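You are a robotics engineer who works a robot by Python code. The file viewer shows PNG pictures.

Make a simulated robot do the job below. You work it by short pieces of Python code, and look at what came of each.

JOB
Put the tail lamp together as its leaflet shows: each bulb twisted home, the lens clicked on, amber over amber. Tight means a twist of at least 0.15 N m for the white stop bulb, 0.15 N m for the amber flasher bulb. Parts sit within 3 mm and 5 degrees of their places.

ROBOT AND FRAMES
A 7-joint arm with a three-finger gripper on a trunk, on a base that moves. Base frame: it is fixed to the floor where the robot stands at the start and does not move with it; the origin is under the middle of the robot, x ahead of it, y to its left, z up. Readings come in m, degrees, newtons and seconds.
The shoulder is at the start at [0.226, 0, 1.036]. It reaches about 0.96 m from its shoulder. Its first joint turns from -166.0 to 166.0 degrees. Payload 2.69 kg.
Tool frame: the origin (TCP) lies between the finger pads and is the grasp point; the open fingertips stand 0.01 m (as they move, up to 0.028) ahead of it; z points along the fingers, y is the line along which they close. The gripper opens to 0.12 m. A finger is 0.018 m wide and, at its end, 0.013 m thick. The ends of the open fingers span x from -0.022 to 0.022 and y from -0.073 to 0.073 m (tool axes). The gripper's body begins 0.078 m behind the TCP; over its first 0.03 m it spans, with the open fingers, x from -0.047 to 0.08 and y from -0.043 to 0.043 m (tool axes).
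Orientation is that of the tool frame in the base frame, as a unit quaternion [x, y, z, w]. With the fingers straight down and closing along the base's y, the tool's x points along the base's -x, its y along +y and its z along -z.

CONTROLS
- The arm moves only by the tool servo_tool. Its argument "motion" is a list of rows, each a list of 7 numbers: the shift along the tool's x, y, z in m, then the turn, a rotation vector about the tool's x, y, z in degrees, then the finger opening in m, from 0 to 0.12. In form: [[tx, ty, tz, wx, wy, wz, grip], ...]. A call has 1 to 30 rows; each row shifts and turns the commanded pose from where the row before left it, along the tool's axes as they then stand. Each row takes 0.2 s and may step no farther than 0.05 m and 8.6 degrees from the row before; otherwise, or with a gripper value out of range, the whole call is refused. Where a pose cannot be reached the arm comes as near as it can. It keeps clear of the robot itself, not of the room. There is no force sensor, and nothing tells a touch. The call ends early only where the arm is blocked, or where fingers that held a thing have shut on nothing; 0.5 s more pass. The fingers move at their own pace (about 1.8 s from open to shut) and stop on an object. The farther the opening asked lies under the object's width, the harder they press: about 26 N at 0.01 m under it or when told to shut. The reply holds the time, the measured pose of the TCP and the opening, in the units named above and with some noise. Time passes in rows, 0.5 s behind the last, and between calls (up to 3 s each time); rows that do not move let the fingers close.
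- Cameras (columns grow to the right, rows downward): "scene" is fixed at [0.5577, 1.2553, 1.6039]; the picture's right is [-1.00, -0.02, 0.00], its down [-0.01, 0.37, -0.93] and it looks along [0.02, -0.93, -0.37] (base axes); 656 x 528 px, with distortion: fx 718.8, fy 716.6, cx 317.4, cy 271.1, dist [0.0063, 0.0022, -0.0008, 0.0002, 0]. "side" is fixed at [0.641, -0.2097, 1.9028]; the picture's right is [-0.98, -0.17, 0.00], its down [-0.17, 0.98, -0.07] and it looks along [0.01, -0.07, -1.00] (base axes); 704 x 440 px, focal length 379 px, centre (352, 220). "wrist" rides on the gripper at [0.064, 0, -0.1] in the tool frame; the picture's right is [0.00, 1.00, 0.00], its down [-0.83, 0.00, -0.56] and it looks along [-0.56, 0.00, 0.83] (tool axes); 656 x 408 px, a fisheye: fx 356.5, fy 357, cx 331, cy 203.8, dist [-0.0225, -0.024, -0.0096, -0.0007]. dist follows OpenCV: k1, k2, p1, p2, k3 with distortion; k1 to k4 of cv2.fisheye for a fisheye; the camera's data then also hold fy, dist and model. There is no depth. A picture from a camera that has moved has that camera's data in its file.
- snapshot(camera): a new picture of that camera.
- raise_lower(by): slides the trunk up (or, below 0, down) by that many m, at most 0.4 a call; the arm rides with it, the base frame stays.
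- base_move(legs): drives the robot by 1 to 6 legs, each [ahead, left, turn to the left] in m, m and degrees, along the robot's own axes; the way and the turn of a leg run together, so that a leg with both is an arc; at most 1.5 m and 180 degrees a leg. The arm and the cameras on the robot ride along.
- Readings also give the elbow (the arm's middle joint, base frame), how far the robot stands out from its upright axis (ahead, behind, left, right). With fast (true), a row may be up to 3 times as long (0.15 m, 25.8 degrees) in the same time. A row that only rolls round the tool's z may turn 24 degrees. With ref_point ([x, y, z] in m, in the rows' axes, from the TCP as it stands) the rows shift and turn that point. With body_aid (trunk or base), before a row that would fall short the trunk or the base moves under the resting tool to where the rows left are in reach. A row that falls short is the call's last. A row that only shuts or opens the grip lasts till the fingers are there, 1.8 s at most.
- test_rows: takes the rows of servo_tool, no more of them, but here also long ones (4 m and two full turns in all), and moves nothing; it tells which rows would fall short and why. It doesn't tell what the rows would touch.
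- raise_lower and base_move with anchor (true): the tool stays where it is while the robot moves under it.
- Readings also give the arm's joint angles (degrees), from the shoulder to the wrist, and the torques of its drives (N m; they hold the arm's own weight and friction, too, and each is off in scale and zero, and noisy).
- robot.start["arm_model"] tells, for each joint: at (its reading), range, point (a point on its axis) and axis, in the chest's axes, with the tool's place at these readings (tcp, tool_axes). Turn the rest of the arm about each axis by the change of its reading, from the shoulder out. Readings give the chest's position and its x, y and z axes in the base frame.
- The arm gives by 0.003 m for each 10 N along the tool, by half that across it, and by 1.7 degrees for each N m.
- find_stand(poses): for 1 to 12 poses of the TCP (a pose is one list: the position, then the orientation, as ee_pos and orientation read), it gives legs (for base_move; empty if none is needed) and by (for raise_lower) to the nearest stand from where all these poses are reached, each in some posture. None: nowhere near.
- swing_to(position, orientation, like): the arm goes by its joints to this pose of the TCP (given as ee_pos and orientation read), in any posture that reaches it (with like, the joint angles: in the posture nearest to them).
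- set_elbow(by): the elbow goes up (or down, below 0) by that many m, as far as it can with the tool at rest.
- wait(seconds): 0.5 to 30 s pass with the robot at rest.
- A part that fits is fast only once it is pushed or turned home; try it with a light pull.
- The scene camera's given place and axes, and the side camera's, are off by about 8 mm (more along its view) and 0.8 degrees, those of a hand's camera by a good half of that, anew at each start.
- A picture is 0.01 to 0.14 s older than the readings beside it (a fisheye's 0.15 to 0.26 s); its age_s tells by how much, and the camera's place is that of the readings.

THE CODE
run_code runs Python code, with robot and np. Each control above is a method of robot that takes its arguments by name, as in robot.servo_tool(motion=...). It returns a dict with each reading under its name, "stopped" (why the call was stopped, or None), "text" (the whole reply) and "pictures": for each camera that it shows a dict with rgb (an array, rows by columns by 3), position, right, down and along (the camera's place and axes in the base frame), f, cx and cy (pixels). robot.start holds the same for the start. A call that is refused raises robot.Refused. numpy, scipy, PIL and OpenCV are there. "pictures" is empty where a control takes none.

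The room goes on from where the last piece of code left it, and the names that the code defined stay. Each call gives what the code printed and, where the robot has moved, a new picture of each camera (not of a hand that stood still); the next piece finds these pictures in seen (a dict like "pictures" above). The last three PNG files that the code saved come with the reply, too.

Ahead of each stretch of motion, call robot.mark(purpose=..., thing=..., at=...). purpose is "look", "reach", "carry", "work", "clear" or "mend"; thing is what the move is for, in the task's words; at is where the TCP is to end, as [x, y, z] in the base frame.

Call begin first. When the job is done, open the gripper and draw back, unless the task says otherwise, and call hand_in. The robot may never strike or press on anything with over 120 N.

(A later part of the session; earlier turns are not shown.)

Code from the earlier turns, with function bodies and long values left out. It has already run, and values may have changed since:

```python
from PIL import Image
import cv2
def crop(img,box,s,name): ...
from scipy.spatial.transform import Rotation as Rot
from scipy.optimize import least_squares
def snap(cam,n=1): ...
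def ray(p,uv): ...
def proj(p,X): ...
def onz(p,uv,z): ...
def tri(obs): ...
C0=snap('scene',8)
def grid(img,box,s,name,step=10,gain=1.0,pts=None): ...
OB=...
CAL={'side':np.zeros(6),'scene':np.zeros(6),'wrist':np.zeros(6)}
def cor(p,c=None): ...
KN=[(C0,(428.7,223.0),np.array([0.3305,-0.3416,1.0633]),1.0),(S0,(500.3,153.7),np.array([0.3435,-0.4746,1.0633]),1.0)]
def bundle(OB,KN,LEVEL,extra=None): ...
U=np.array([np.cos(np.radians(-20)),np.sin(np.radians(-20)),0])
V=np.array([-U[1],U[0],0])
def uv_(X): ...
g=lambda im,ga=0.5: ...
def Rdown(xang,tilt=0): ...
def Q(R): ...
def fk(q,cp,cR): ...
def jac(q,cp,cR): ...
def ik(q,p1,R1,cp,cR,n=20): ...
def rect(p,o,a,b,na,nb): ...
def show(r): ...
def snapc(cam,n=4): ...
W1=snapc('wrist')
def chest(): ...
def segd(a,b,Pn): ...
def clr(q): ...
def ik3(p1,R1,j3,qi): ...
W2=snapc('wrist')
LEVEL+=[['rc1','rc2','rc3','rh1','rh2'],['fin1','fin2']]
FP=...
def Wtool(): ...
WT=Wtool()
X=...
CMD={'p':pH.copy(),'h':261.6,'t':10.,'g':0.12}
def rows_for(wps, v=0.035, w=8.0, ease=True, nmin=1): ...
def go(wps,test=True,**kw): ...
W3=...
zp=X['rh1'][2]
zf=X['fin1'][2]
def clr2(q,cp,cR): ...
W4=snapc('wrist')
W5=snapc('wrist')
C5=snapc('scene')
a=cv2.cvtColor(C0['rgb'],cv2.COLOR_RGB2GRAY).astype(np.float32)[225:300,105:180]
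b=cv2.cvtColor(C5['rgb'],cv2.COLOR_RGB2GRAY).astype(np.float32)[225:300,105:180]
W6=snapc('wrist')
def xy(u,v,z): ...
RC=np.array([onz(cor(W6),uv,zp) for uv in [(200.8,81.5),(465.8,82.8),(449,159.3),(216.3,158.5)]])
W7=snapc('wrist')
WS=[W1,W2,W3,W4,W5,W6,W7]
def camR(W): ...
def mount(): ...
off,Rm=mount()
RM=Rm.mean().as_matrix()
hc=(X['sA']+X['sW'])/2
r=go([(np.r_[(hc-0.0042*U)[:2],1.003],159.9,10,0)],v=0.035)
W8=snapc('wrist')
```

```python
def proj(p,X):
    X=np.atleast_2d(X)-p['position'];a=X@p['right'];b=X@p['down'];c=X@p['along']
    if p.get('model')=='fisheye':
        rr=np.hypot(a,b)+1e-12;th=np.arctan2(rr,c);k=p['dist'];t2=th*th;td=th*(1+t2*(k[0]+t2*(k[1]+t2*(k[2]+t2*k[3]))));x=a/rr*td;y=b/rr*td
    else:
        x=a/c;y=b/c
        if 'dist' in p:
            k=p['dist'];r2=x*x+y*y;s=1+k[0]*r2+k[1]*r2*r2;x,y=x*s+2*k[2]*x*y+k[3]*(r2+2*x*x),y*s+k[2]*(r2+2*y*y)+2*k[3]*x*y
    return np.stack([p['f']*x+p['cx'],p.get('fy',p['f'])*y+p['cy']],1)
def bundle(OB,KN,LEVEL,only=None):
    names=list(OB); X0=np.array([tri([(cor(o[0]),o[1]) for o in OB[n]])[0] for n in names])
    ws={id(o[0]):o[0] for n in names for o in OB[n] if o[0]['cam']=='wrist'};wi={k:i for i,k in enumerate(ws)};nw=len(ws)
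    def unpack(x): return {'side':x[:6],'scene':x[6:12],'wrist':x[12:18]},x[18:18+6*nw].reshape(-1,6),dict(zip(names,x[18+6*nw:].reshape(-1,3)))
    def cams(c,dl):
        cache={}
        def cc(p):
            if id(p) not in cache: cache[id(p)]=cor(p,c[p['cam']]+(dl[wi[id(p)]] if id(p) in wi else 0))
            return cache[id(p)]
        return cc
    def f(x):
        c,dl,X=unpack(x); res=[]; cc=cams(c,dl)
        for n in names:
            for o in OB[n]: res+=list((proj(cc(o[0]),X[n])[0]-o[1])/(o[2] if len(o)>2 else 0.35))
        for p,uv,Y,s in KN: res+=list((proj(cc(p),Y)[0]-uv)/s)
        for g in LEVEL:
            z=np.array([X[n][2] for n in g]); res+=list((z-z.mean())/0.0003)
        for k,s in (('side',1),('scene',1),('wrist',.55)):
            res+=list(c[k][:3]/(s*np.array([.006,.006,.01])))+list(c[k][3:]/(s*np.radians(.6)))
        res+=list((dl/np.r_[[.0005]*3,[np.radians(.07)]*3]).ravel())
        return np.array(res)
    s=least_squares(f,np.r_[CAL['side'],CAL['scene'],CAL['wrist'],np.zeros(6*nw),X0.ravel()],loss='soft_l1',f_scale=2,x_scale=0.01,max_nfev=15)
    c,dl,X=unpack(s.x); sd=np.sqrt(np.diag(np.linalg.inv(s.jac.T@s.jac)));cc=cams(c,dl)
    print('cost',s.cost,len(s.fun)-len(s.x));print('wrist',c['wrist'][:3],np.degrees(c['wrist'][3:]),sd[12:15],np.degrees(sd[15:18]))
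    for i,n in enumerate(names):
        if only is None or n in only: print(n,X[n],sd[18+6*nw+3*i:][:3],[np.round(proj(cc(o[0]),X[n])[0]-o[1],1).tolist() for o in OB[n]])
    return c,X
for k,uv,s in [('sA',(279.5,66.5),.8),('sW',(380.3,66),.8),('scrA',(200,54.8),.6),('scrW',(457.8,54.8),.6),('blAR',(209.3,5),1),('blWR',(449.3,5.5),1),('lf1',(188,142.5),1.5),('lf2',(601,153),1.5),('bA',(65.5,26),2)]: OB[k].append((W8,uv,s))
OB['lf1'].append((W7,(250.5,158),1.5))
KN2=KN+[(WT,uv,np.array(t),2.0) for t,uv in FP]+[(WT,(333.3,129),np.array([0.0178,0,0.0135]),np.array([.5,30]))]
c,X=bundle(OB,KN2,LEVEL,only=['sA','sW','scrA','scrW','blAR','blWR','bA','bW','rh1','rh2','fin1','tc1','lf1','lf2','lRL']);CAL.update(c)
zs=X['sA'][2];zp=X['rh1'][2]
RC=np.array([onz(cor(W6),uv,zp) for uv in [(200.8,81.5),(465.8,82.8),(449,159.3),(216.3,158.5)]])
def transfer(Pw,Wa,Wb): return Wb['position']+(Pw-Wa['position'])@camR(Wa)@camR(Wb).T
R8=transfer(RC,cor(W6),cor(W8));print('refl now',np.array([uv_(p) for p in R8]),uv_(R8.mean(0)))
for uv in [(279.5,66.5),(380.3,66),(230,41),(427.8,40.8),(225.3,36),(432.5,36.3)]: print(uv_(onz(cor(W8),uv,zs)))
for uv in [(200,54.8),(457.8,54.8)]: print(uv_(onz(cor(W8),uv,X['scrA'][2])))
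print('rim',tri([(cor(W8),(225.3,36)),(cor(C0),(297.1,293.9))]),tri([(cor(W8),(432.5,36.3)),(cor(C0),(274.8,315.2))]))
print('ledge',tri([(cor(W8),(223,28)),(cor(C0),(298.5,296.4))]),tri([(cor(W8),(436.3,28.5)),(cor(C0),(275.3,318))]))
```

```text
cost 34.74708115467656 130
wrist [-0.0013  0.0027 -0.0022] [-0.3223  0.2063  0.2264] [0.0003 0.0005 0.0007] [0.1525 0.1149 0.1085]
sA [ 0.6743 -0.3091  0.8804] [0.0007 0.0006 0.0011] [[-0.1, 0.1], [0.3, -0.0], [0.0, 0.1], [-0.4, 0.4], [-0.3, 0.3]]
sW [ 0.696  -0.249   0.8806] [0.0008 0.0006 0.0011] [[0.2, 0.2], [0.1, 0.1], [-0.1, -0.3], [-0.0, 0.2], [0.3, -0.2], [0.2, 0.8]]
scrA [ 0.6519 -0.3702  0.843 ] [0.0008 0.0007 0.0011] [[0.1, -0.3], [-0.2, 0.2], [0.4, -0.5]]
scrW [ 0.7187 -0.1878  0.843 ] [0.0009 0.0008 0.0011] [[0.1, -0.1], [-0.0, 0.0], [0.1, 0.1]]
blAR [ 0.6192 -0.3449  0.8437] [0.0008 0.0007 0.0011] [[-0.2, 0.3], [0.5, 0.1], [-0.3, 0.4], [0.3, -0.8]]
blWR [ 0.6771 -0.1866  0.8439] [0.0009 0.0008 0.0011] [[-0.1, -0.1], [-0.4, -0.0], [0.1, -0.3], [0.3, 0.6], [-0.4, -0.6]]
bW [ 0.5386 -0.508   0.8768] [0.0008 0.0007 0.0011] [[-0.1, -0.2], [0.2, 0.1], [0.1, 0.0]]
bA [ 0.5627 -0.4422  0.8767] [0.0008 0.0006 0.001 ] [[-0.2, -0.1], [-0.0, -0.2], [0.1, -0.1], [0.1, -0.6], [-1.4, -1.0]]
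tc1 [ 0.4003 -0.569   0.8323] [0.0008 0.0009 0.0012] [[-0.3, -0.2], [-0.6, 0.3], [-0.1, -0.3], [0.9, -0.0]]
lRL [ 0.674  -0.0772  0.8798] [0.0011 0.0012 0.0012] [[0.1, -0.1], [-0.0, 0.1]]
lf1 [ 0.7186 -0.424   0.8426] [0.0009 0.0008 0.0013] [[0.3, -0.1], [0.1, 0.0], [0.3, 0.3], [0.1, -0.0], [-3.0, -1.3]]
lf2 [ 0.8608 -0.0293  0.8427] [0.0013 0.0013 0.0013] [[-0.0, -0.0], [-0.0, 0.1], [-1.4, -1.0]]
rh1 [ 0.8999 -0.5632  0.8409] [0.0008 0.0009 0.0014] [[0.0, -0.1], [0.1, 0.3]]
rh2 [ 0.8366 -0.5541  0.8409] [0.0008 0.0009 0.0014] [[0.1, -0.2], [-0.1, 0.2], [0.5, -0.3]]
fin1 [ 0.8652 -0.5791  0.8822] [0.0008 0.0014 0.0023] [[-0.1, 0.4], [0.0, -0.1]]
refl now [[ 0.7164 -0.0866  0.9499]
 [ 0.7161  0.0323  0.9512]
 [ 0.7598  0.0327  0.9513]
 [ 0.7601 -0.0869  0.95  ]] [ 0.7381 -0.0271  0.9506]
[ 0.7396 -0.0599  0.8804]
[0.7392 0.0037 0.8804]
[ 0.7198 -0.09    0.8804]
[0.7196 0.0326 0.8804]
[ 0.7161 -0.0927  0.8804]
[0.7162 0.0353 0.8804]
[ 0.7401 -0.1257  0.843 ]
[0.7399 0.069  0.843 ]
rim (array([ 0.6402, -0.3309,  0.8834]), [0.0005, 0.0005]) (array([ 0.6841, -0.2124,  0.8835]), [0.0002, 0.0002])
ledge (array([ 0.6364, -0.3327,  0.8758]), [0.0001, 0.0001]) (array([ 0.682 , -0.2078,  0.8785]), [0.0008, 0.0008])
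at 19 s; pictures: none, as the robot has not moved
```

```python
def go(wps,test=True,fix=None,pre=(),post=(),**kw):
    rows,e=rows_for(wps,**kw)
    if fix is not None:
        f=Rdown(CMD['h'],CMD['t']).T@np.array(fix,float)
        for i in range(3): rows[0][3+i]+=float(f[i])
    rows=list(pre)+rows+list(post)
    if test:
        t=robot.test_rows(motion=rows);print(len(rows),'rows:',t['text'][:300])
        if test=='only' or 'every row is in reach' not in t['text']:return t
    r=show(robot.servo_tool(motion=rows));CMD.update(p=e[:3].copy(),h=e[3],t=e[4],g=rows[-1][6])
    print('  err uvz mm',uv_(np.array(r['ee_pos'])-e[:3]).round(4)*1000,'deg',np.degrees(Rot.from_matrix(Rot.from_quat(r['orientation']).as_matrix()@Rdown(e[3],e[4]).T).as_rotvec()).round(2));return r
def tcp_of(W):
    Rt=camR(W)@RM.T;return W['position']-Rt@np.array([0.064,-0.0007,-0.0992]),Rt
p8,R8t=tcp_of(W8);print(p8,np.degrees(Rot.from_matrix(R8t@Rdown(159.9,10).T).as_rotvec()))
CMD['p']=(p8+W8['ee'])/2
fix=-0.42*U+np.array([0,0,-0.1])
dlt=xy(0.7395,-0.0282,0.893)-R8.mean(0)-np.cross(np.radians(fix),R8.mean(0)-CMD['p']);print(uv_(dlt))
r=go([(CMD['p']+dlt,159.9,10,0)],fix=fix,v=0.015)
W9=snapc('wrist');WS.append(W9);grid(W9['rgb'],(170,10,500,180),4,'a.png',step=20,gain=1.4)
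```

```text
[ 0.6807 -0.277   1.0024] [ 0.3301 -0.159   0.2487]
[ 0.0014 -0.0007 -0.0576]
5 rows: every row is in reach
t 20.2 stopped None pos [0.6799, -0.28, 0.9445] head 159.64 z [ 0.169 -0.063 -0.984] w 0.0059
  q [-80.9, 97.6, 71.6, 120.6, 81.9, 95.2, 128.9] tq [0.29, 11.71, -12.88, -3.13, 0.3, -0.4, -0.17] elbow [0.5042, 0.0612, 1.0935] trunk [-0.613, 0.0]
  err uvz mm [-1.5 -2.2 -0.6] deg [-0.13 -0.35 -0.26]
at 20 s; pictures: scene, wrist, side, a.png
```

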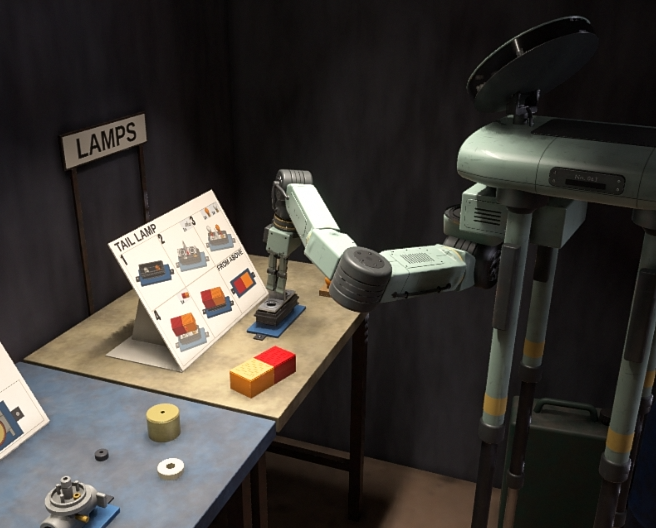

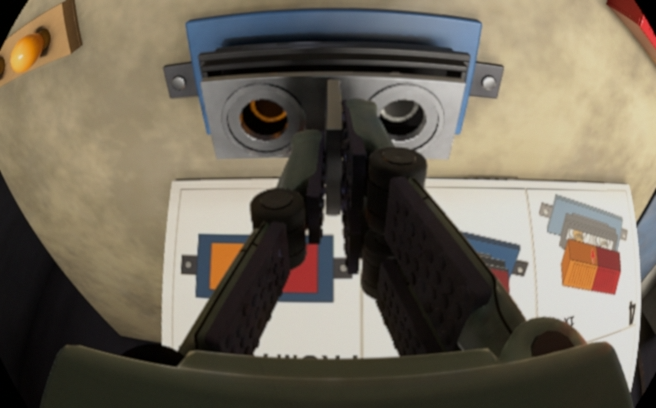

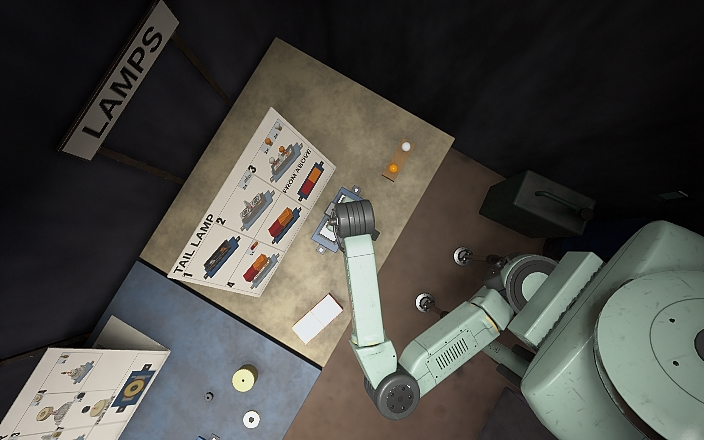

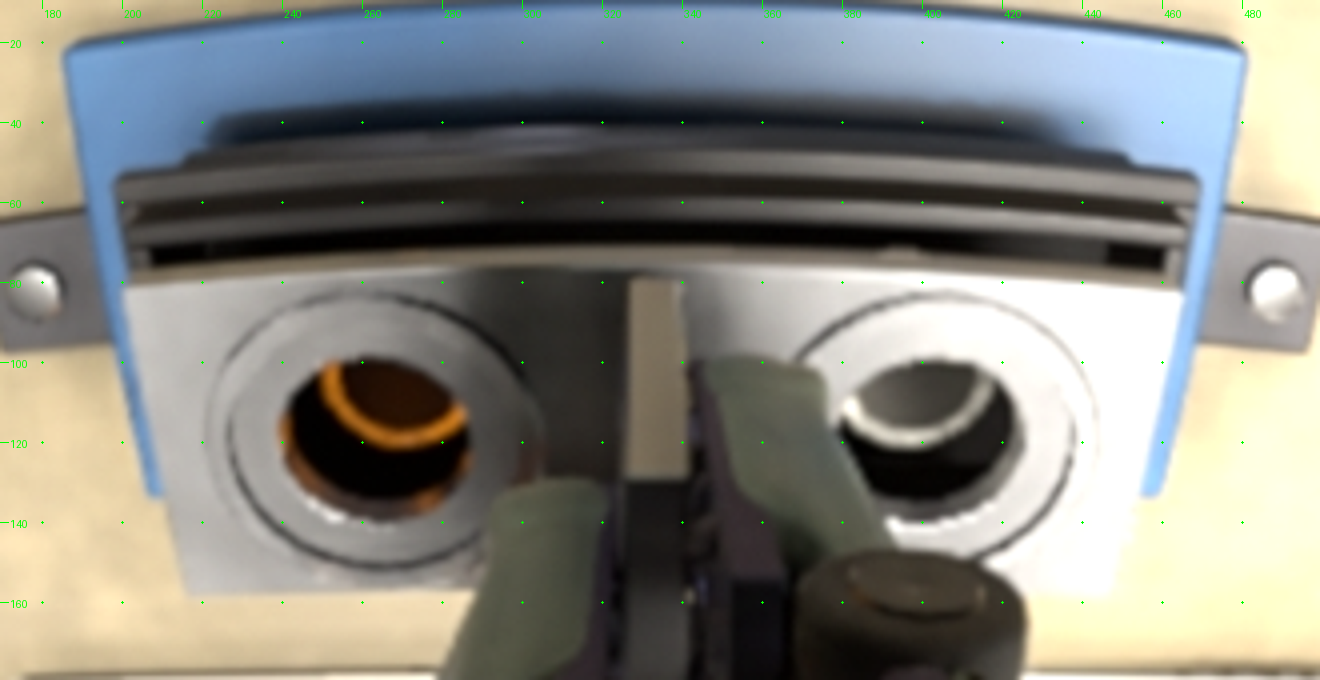

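```python
for k,uv,s in [('scrA',(178.3,82),.6),('scrW',(488.5,82.3),.6),('blAR',(185,22.5),1),('blWR',(481.5,23),1),('blAL',(206.5,133.8),1),('blWL',(459.3,133.8),1)]: OB[k].append((W9,uv,s))
OB['riA']=[(W8,(230,41),.8),(W9,(206.8,72),.8)];OB['riW']=[(W8,(427.8,40.8),.8),(W9,(461.5,71.8),.8)]
OB['roA']=[(W8,(225.3,36),1),(C0,(297.1,293.9),.6)];OB['roW']=[(W8,(432.5,36.3),1),(C0,(274.8,315.2),.6)]
LEVEL.append(['riA','riW','roA','roW'])
c,X=bundle(OB,KN2,LEVEL,only=['sA','sW','scrA','scrW','blAR','blWR','blAL','blWL','riA','riW','rh1']);CAL.update(c)
zs=X['sA'][2];zp=X['rh1'][2]
RC=np.array([onz(cor(W6),uv,zp) for uv in [(200.8,81.5),(465.8,82.8),(449,159.3),(216.3,158.5)]])
R9=transfer(RC,cor(W6),cor(W9));print('refl now',np.array([uv_(p) for p in R9]),uv_(R9.mean(0)))
for uv,z in [((178.3,82),X['scrA'][2]),((488.5,82.3),X['scrA'][2]),((185,22.5),X['blAR'][2]),((481.5,23),X['blAR'][2]),((206.5,133.8),X['blAR'][2]),((459.3,133.8),X['blAR'][2]),((206.8,72),X['riA'][2]),((461.5,71.8),X['riA'][2]),((270,122),zs),((397,121.5),zs)]: print(uv_(onz(cor(W9),uv,z)))
print('socket dia',np.linalg.norm(onz(cor(W8),(363.5,66),zs)-onz(cor(W8),(397,66),zs)),'hole',np.linalg.norm(onz(cor(W6),(240.5,118.5),zp)-onz(cor(W6),(287.5,118.5),zp)))
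print(tcp_of(W9)[0],W9['ee'])
```

```text
cost 41.29708665924802 150
wrist [-0.0014  0.0031 -0.002 ] [-0.1482  0.2494  0.2088] [0.0003 0.0005 0.0007] [0.1412 0.11   0.1082]
sA [ 0.6736 -0.3088  0.8793] [0.0007 0.0006 0.001 ] [[-0.1, 0.1], [0.3, -0.0], [0.1, 0.0], [-0.4, 0.4], [-0.3, 0.3]]
sW [ 0.6954 -0.2487  0.8795] [0.0007 0.0006 0.001 ] [[0.2, 0.2], [0.1, 0.1], [-0.1, -0.3], [0.0, 0.3], [0.3, -0.3], [0.1, 0.9]]
scrA [ 0.6512 -0.3699  0.8416] [0.0007 0.0006 0.001 ] [[0.1, -0.2], [-0.1, 0.0], [0.7, -0.4], [-0.3, 0.2]]
scrW [ 0.7177 -0.1875  0.8416] [0.0008 0.0007 0.001 ] [[0.2, -0.1], [0.1, 0.1], [-0.3, -0.1], [0.4, 0.3]]
blAL [ 0.6925 -0.3715  0.8428] [0.0008 0.0007 0.001 ] [[0.0, 0.3], [-0.2, -0.0], [0.4, -0.0]]
blAR [ 0.6186 -0.3447  0.8427] [0.0007 0.0006 0.001 ] [[-0.2, 0.3], [0.4, 0.0], [-0.4, 0.5], [0.3, -0.4], [0.1, -0.6]]
blWR [ 0.6763 -0.1863  0.8429] [0.0008 0.0007 0.001 ] [[-0.2, -0.1], [-0.4, -0.1], [0.1, -0.3], [0.2, 0.5], [-0.7, -0.3], [0.3, -0.3]]
blWL [ 0.75   -0.2131  0.8427] [0.0009 0.0008 0.001 ] [[0.3, 0.0], [-0.3, -0.3], [0.2, -0.3]]
rh1 [ 0.8999 -0.5628  0.8394] [0.0008 0.0009 0.0013] [[-0.1, -0.2], [0.2, 0.2]]
riA [ 0.6438 -0.3288  0.8823] [0.0007 0.0008 0.0015] [[0.1, -0.5], [-0.1, 0.4]]
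riW [ 0.6849 -0.2149  0.8823] [0.0009 0.0007 0.0015] [[0.4, -0.5], [-0.4, 0.4]]
refl now [[ 0.7168 -0.0888  0.8916]
 [ 0.7172  0.0312  0.8919]
 [ 0.7613  0.0314  0.8921]
 [ 0.7608 -0.0894  0.8919]] [ 0.739  -0.0289  0.8919]
[ 0.7372 -0.1245  0.8416]
[0.7371 0.0683 0.8416]
[ 0.6986 -0.1124  0.8427]
[0.6985 0.0556 0.8427]
[ 0.7766 -0.1125  0.8427]
[0.7766 0.0556 0.8427]
[ 0.7161 -0.0886  0.8823]
[0.7157 0.032  0.8823]
[ 0.7477 -0.0611  0.8793]
[0.7473 0.0037 0.8793]
socket dia 0.02156941167027686 hole 0.022458892623986065
[ 0.6802 -0.2783  0.9451] [ 0.6799 -0.28    0.9445]
at 20 s; pictures: none, as the robot has not moved
```

```python
from PIL import ImageDraw
def topview(W,uc,vc,z,hu=0.035,hv=0.07,res=1e-4,gain=1.4,gam=0.7,circ=(),lines=True):
    vv,uu=np.meshgrid(np.arange(-hv,hv,res),np.arange(-hu,hu,res));G=(uu[...,None]+uc)*U+(vv[...,None]+vc)*V+[0,0,z]
    m=proj(cor(W),G.reshape(-1,3)).reshape(*uu.shape,2).astype(np.float32)
    im=cv2.remap(W['fl'].astype(np.float32),m[...,0],m[...,1],cv2.INTER_CUBIC);im=Image.fromarray((255*np.clip(im/255*gain,0,1)**gam).astype(np.uint8));d=ImageDraw.Draw(im)
    for a in np.arange(-.1,.1001,.01):
        for b in np.arange(-.1,.1001,.01):
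            x=(a+hv)/res;y=(b+hu)/res;d.ellipse([x-1.5,y-1.5,x+1.5,y+1.5],fill=(0,255,0))
    for cu,cv_,rr in circ:
        for th in np.linspace(0,2*np.pi,37):
            x=(cv_+rr*np.cos(th)+hv)/res;y=(cu+rr*np.sin(th)+hu)/res;d.ellipse([x-1,y-1,x+1,y+1],fill=(255,0,255))
    return im
topview(W9,0.739,-0.0289,0.8919,gain=1.1,circ=[(0,s*.032,r_) for s in(-1,1) for r_ in (.0112,.0195)]).save('a.png')
topview(W9,0.7374,-0.0283,zs,circ=[(0,s*.032,r_) for s in(-1,1) for r_ in (.008,.0105)]).save('b.png')
topview(W8,0.7385,-0.0283,zs,circ=[(0,s*.032,r_) for s in(-1,1) for r_ in (.008,.0105)]).save('c.png')
```

```text
at 20 s; pictures: a.png, b.png, c.png
```

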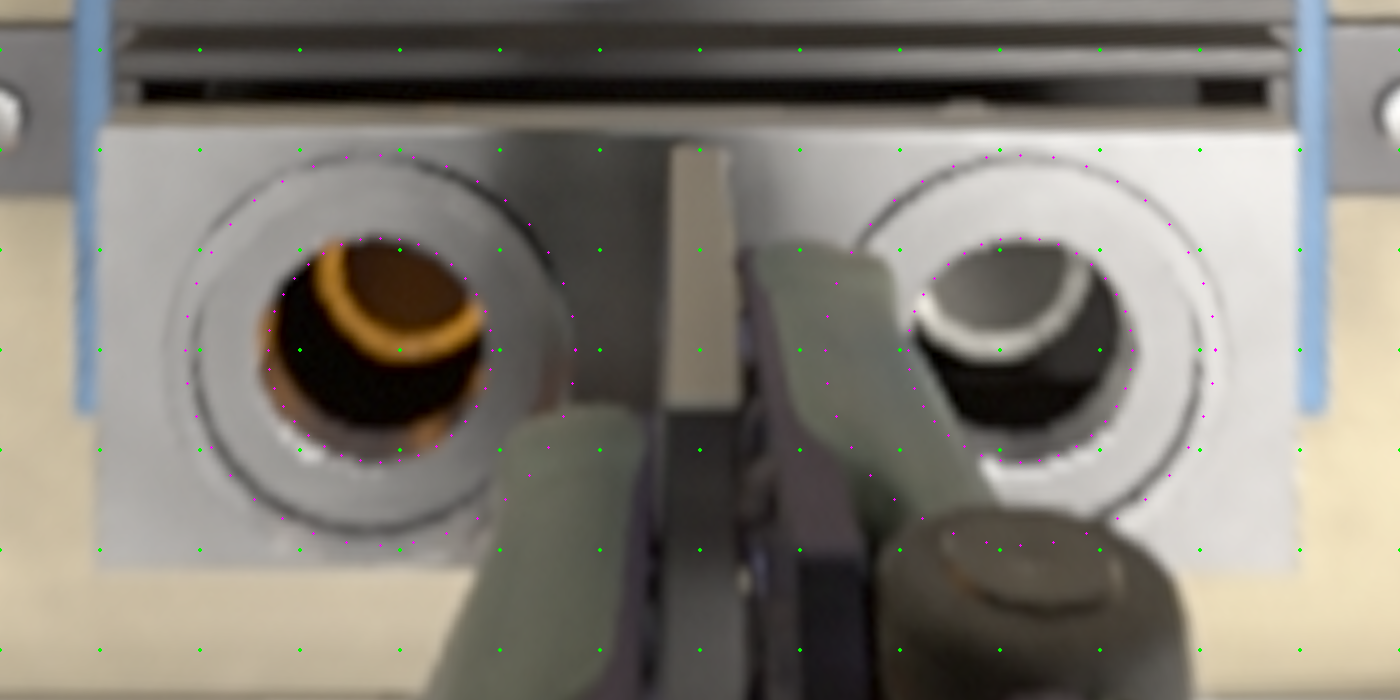

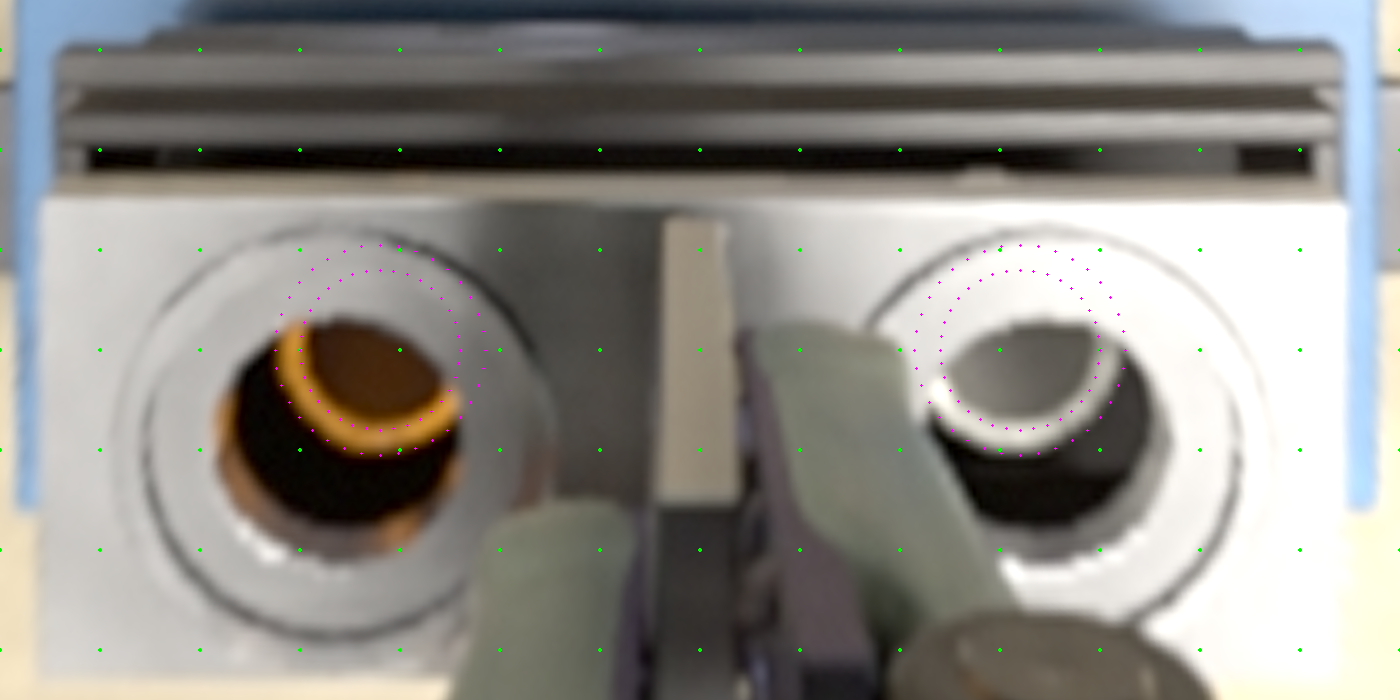

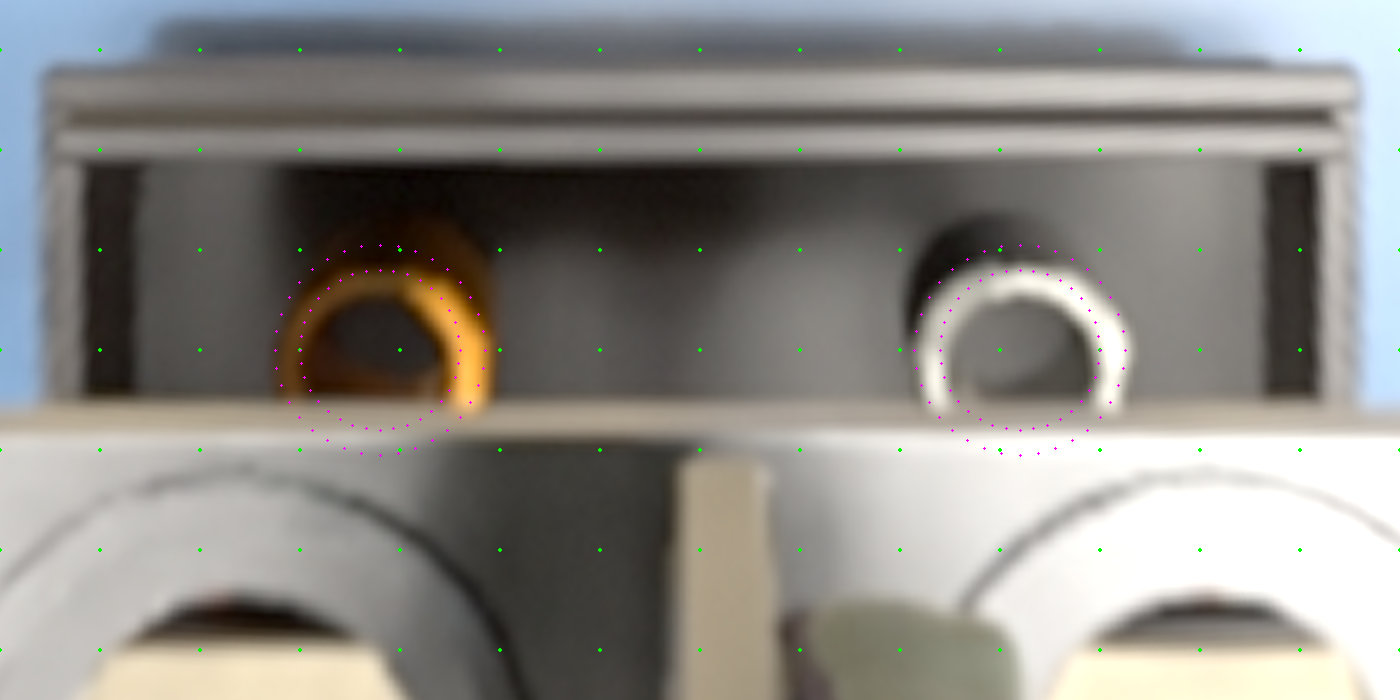

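```python
CMD['p']=(tcp_of(W9)[0]+W9['ee'])/2
def force(r,r0):
    J=jac(r['joint angles'],*chest());dt=np.array(r['joint torques'])-np.array(r0['joint torques'])
    return np.linalg.lstsq(J[:3].T,-dt,rcond=None)[0].round(1)
r9=r
r=go([(CMD['p']+xy(-0.0003,0.0006,-0.004),159.95,10,0),(CMD['p']+xy(-0.0003,0.0006,-0.015),159.95,10,0)],v=0.004)
print(force(r,r9))
W10=snapc('wrist');WS.append(W10);grid(W10['rgb'],(170,10,500,180),4,'a.png',step=20,gain=1.4)
```

```text
5 rows: every row is in reach
t 21.5 stopped None pos [0.6805, -0.2786, 0.9303] head 159.86 z [ 0.164 -0.066 -0.984] w 0.0059
  q [-81.2, 96.4, 73.3, 121.4, 83.4, 94.2, 128.6] tq [0.67, 11.89, -12.65, -3.17, -0.16, -0.15, -0.09] elbow [0.5038, 0.0614, 1.0867] trunk [-0.613, 0.0]
  err uvz mm [0.5 0.1 0.5] deg [-0.34 -0.08 -0.09]
[0.8 0.2 0.1]
at 22 s; pictures: scene, wrist, side, a.png
```

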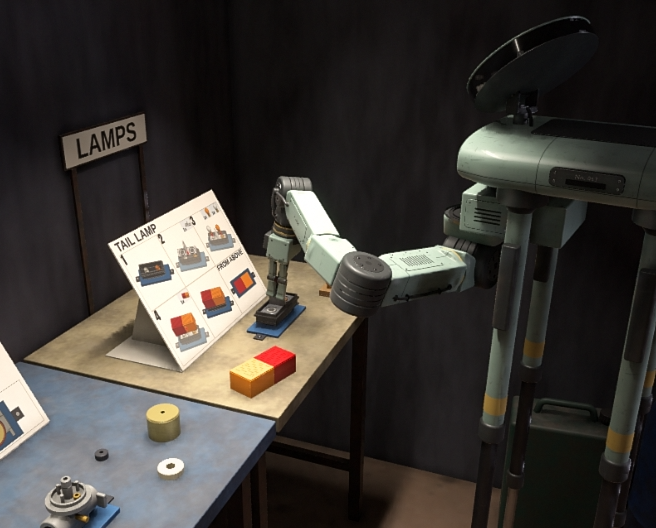

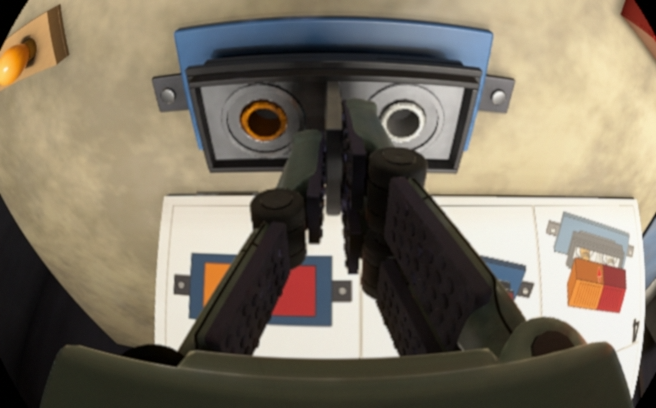

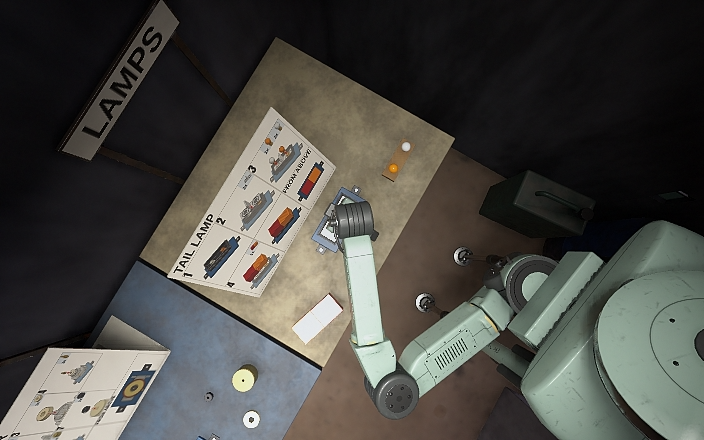

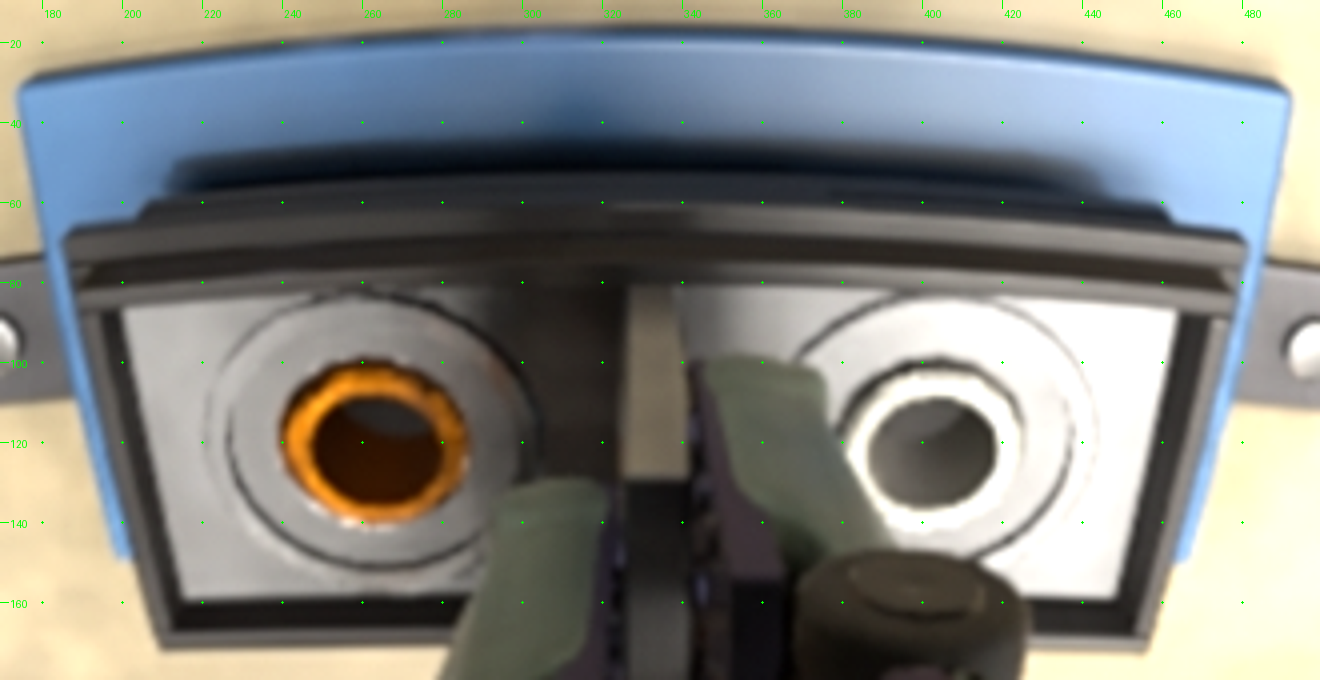

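```python
r10=r
r=go([(CMD['p']+xy(0.0004,0,-0.0135),159.95,10,0)],v=0.004)
print(force(r,r10))
W11=snapc('wrist');WS.append(W11);grid(W11['rgb'],(150,20,520,190),3.6,'a.png',step=20,gain=1.4);print(tcp_of(W10)[0],tcp_of(W11)[0])
```

```text
5 rows: every row is in reach
t 22.8 stopped None pos [0.6795, -0.2807, 0.9195] head 159.86 z [ 0.164 -0.066 -0.984] w 0.0059
  q [-81.3, 95.8, 74.5, 121.9, 84.6, 93.5, 128.5] tq [0.96, 11.37, -10.22, -2.51, -0.13, -0.11, -0.17] elbow [0.5054, 0.0629, 1.0804] trunk [-0.613, 0.0]
  err uvz mm [-0.1 -2.3  3.2] deg [-0.34 -0.08 -0.09]
[0.  0.3 5.6]
[ 0.6798 -0.2773  0.93  ] [ 0.6806 -0.2786  0.9201]
at 23 s; pictures: scene, wrist, side, a.png
```

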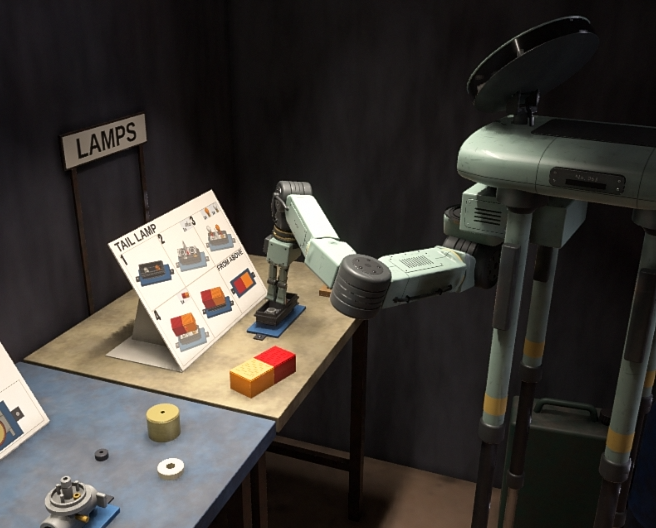

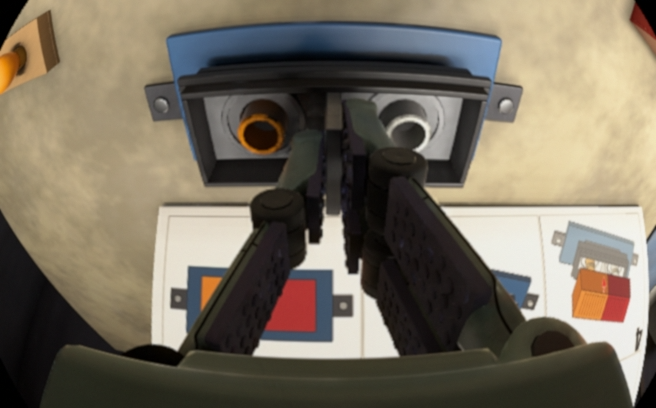

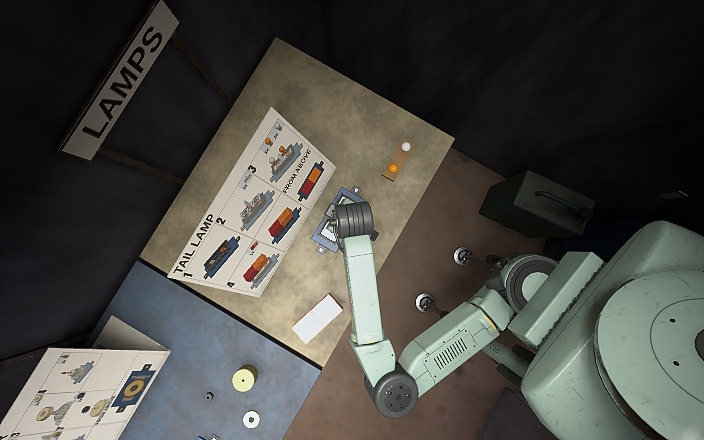

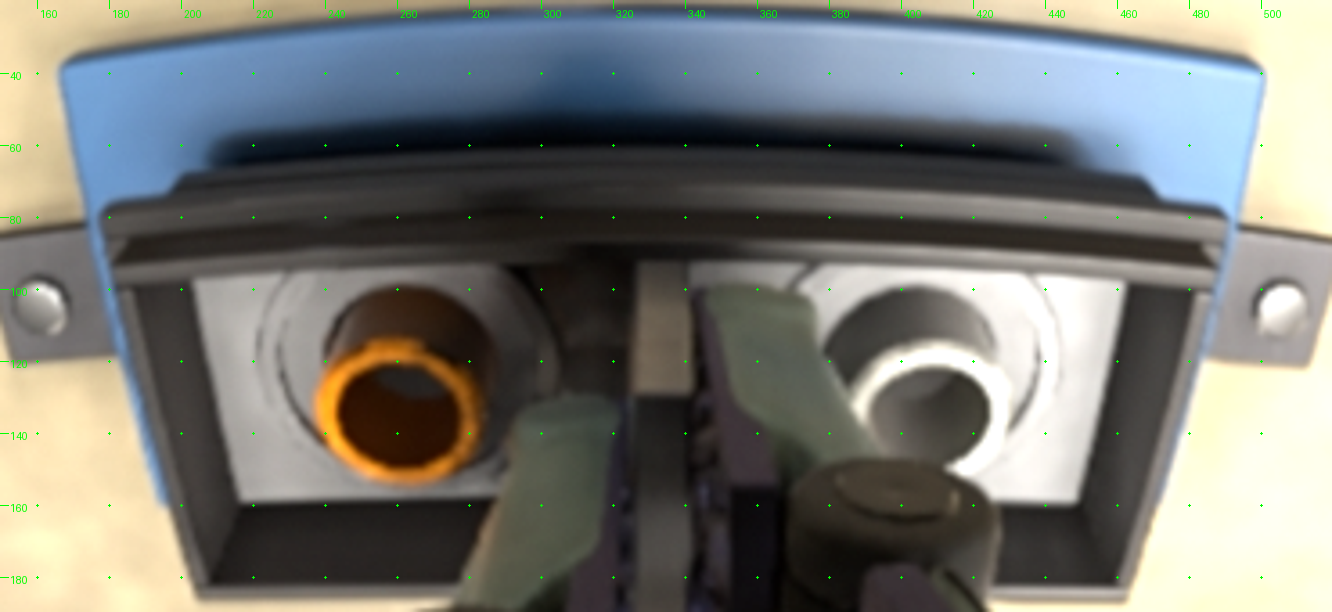

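```python
bA=X['bA'].copy();print(bA,X['bW'])
hov=np.r_[bA[:2],0.932]
robot.mark(purpose='clear',thing='reflector',at=[float(x) for x in CMD['p']])
r=show(robot.servo_tool(motion=[[0,0,-0.003,0,0,0,0.016],[0,0,0,0,0,0,0.022]]))
CMD['p']=CMD['p']-0.003*Rdown(CMD['h'],10)[:,2];CMD['g']=0.022;print(CMD['p'])
robot.mark(purpose='reach',thing='amber flasher bulb',at=[float(bA[0]),float(bA[1]),0.8975])
CMD['p']=np.array(r['ee_pos'])
r=go([(CMD['p']+[0,0,0.036],160,10,0.035),(xy(0.705,-0.13,0.965),225,4,0.045),(hov+[0,0,.012],285,0,0.045),(hov,290,0,0.045)],v=0.025,w=8.4)
W12=snapc('wrist');WS.append(W12);grid(W12['rgb'],(200,0,460,190),4,'a.png',step=20,gain=1.2)
```

```text
[ 0.5622 -0.442   0.8759] [ 0.5381 -0.5079  0.8759]
t 23.5 stopped None pos [0.6794, -0.2807, 0.9195] head 159.86 z [ 0.164 -0.066 -0.984] w 0.0219
  q [-81.3, 95.8, 74.5, 122.0, 84.5, 93.5, 128.4] tq [-0.08, 11.69, -13.32, -2.72, 0.29, -0.39, -0.1] elbow [0.5054, 0.0629, 1.0804] trunk [-0.613, 0.0]
[ 0.6799 -0.2784  0.9192]
19 rows: every row is in reach
t 27.8 stopped None pos [0.5628, -0.4382, 0.933] head 289.95 z [-0.003 -0.005 -1.   ] w 0.0442
  q [-56.0, 108.7, 78.8, 121.1, 68.1, 89.3, -26.7] tq [-0.34, 11.25, -12.5, -4.61, -0.19, -0.23, -0.08] elbow [0.5755, -0.0777, 1.1593] trunk [-0.613, 0.0]
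  err uvz mm [-0.7  3.8  1. ] deg [-0.28  0.2  -0.05]
at 28 s; pictures: scene, wrist, side, a.png
```

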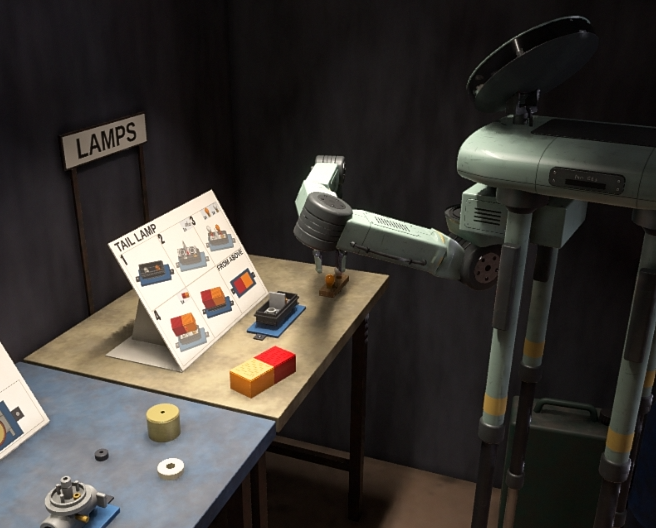

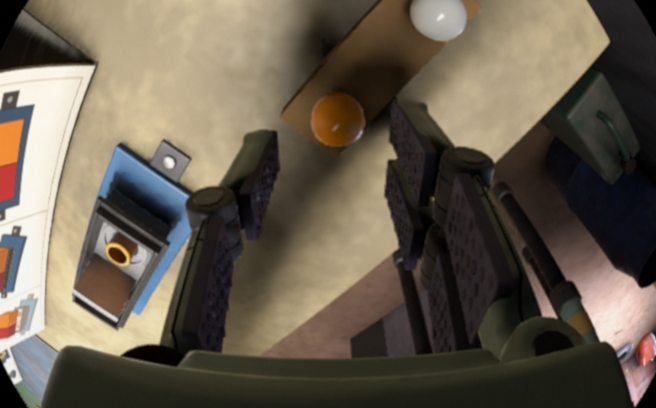

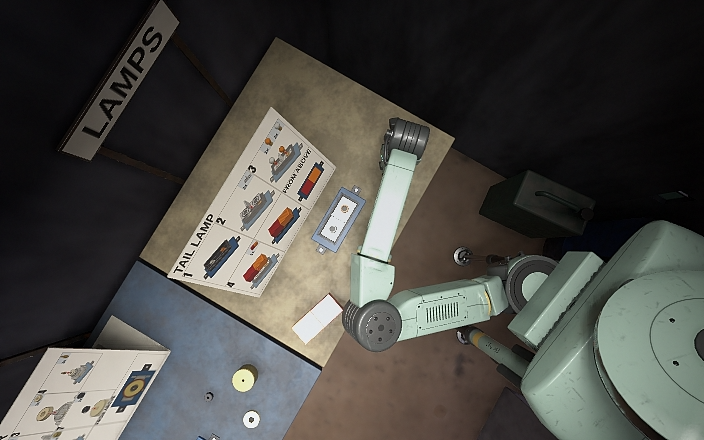

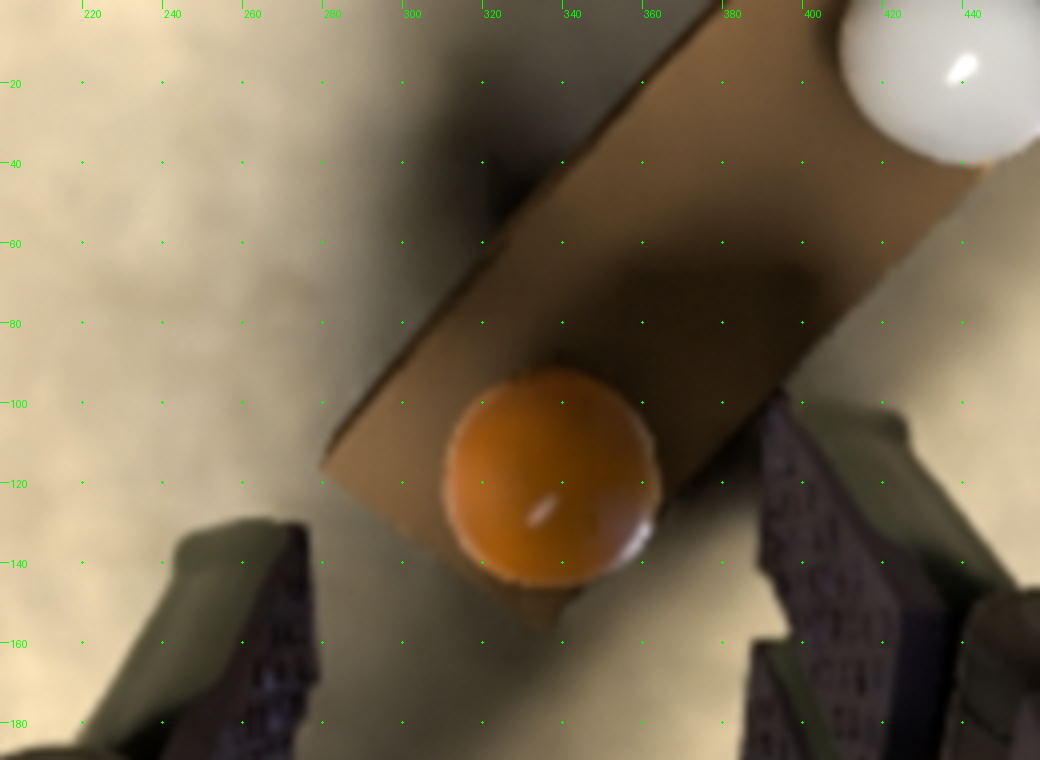

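```python
grid(W12['rgb'],(60,130,220,340),5,'a.png',step=20,gain=1.2)
OB['bA'].append((W12,(337.3,119.3),.6));OB['bW'].append((W12,(438.5,13),1.5))
OB['sA']+=[(W10,(263,120.3),.6),(W11,(260.2,134),.6)];OB['sW']+=[(W10,(402.3,122),.6),(W11,(408,134),.6)]
OB['scrA'].append((W11,(160.8,105),.6));OB['scrW'].append((W11,(505.5,106),.6))
c,X=bundle(OB,KN2,LEVEL,only=['sA','sW','bA','bW','riA']);CAL.update(c)
print(proj(cor(W12),np.array([X['scrA'],X['sA']])))
b=onz(cor(W12),(337.3,119.3),X['bA'][2]);print(b,'dia',np.linalg.norm(b-cor(W12)['position'])*np.arccos(ray(cor(W12),(310,119.3))[1]@ray(cor(W12),(364.7,119.3))[1]))
def intool(Pw,W): return transfer(Pw,cor(W),cor(WT))
print('bulb in tool',intool(b,W12),tcp_of(W12)[0],np.degrees(Rot.from_matrix(tcp_of(W12)[1]@Rdown(290).T).as_rotvec()))
```

```text
cost 52.2656879341868 166
wrist [-0.0013  0.0031 -0.002 ] [-0.1526  0.2322  0.1867] [0.0003 0.0004 0.0006] [0.1234 0.1016 0.1021]
sA [ 0.6729 -0.3093  0.8795] [0.0005 0.0004 0.0009] [[0.1, 0.1], [0.5, 0.0], [-0.0, -0.2], [0.0, 0.3], [-0.9, -0.3], [0.1, 0.7], [0.3, -0.1]]
sW [ 0.6949 -0.2489  0.8796] [0.0006 0.0004 0.0009] [[0.2, 0.2], [0.1, 0.2], [0.0, -0.4], [0.2, 0.3], [0.4, -0.4], [0.1, 0.4], [0.0, -0.3], [-0.1, 0.7]]
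bW [ 0.5381 -0.508   0.8762] [0.0006 0.0005 0.0009] [[-0.1, -0.2], [0.1, 0.1], [0.1, 0.0], [0.5, 0.1]]
bA [ 0.5619 -0.4423  0.8762] [0.0004 0.0004 0.0008] [[-0.1, -0.1], [0.0, -0.3], [0.0, -0.2], [0.1, -0.5], [-1.3, -1.0], [-0.2, 0.0]]
riA [ 0.6436 -0.329   0.8828] [0.0006 0.0007 0.0014] [[0.2, -0.4], [-0.1, 0.3]]
[[167.4262 161.6123]
 [116.1601 254.6054]]
[ 0.5616 -0.4425  0.8762] dia 0.025811511237267493
bulb in tool [0.0032 0.0024 0.0561] [ 0.5626 -0.4383  0.9325] [-0.2553  0.2636  0.0204]
at 28 s; pictures: a.png
```

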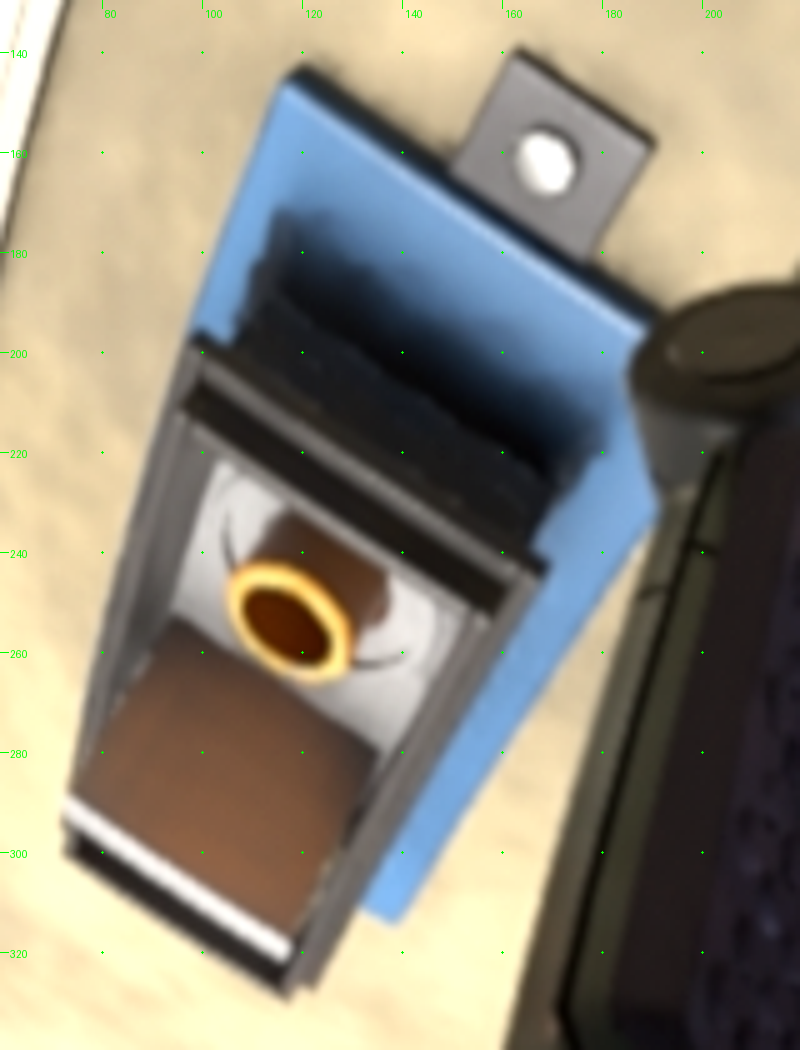

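```python
OB['scrA'].append((W12,(169,162),.6));OB['sA'].append((W12,(117.3,254.2),.6))
for uv in [(243.5,137),(243,143),(230,165),(218,184),(276,131)]:
    o,dd=ray(cor(WT),uv);print(o+dd*(0.008-o[0])/dd[0])
CMD['p']=(tcp_of(W12)[0]+W12['ee'])/2
pB=CMD['p']+tcp_of(W12)[1]@(intool(b,W12)-[0,0.0003,0.0215]);print(pB)
r=go([(pB+[0,0,.018],290,0,0.042),(pB,290,0,0.038)],v=0.012,fix=[0.2,0,0])
W13=snapc('wrist');WS.append(W13);grid(W13['rgb'],(240,70,440,220),5,'a.png',step=20,gain=1.4,pts=proj(cor(WT),np.array([0,0.0003,0.0215])))
```

```text
[ 0.008  -0.0353  0.0247]
[ 0.008  -0.0342  0.0189]
[ 0.008  -0.0349  0.0009]
[ 0.008  -0.0358 -0.0115]
[ 0.008  -0.0229  0.0301]
[ 0.5616 -0.4421  0.8982]
4 rows: every row is in reach
t 29.0 stopped None pos [0.5626, -0.4431, 0.8985] head 289.79 z [-0.002 -0.006 -1.   ] w 0.0398
  q [-55.0, 106.8, 83.0, 122.7, 72.1, 86.3, -28.0] tq [0.48, 10.87, -12.37, -3.66, -0.06, -0.24, -0.18] elbow [0.5815, -0.08, 1.1431] trunk [-0.613, 0.0]
  err uvz mm [ 1.2 -0.6  0.3] deg [-0.35  0.1  -0.21]
at 29 s; pictures: scene, wrist, side, a.png
```

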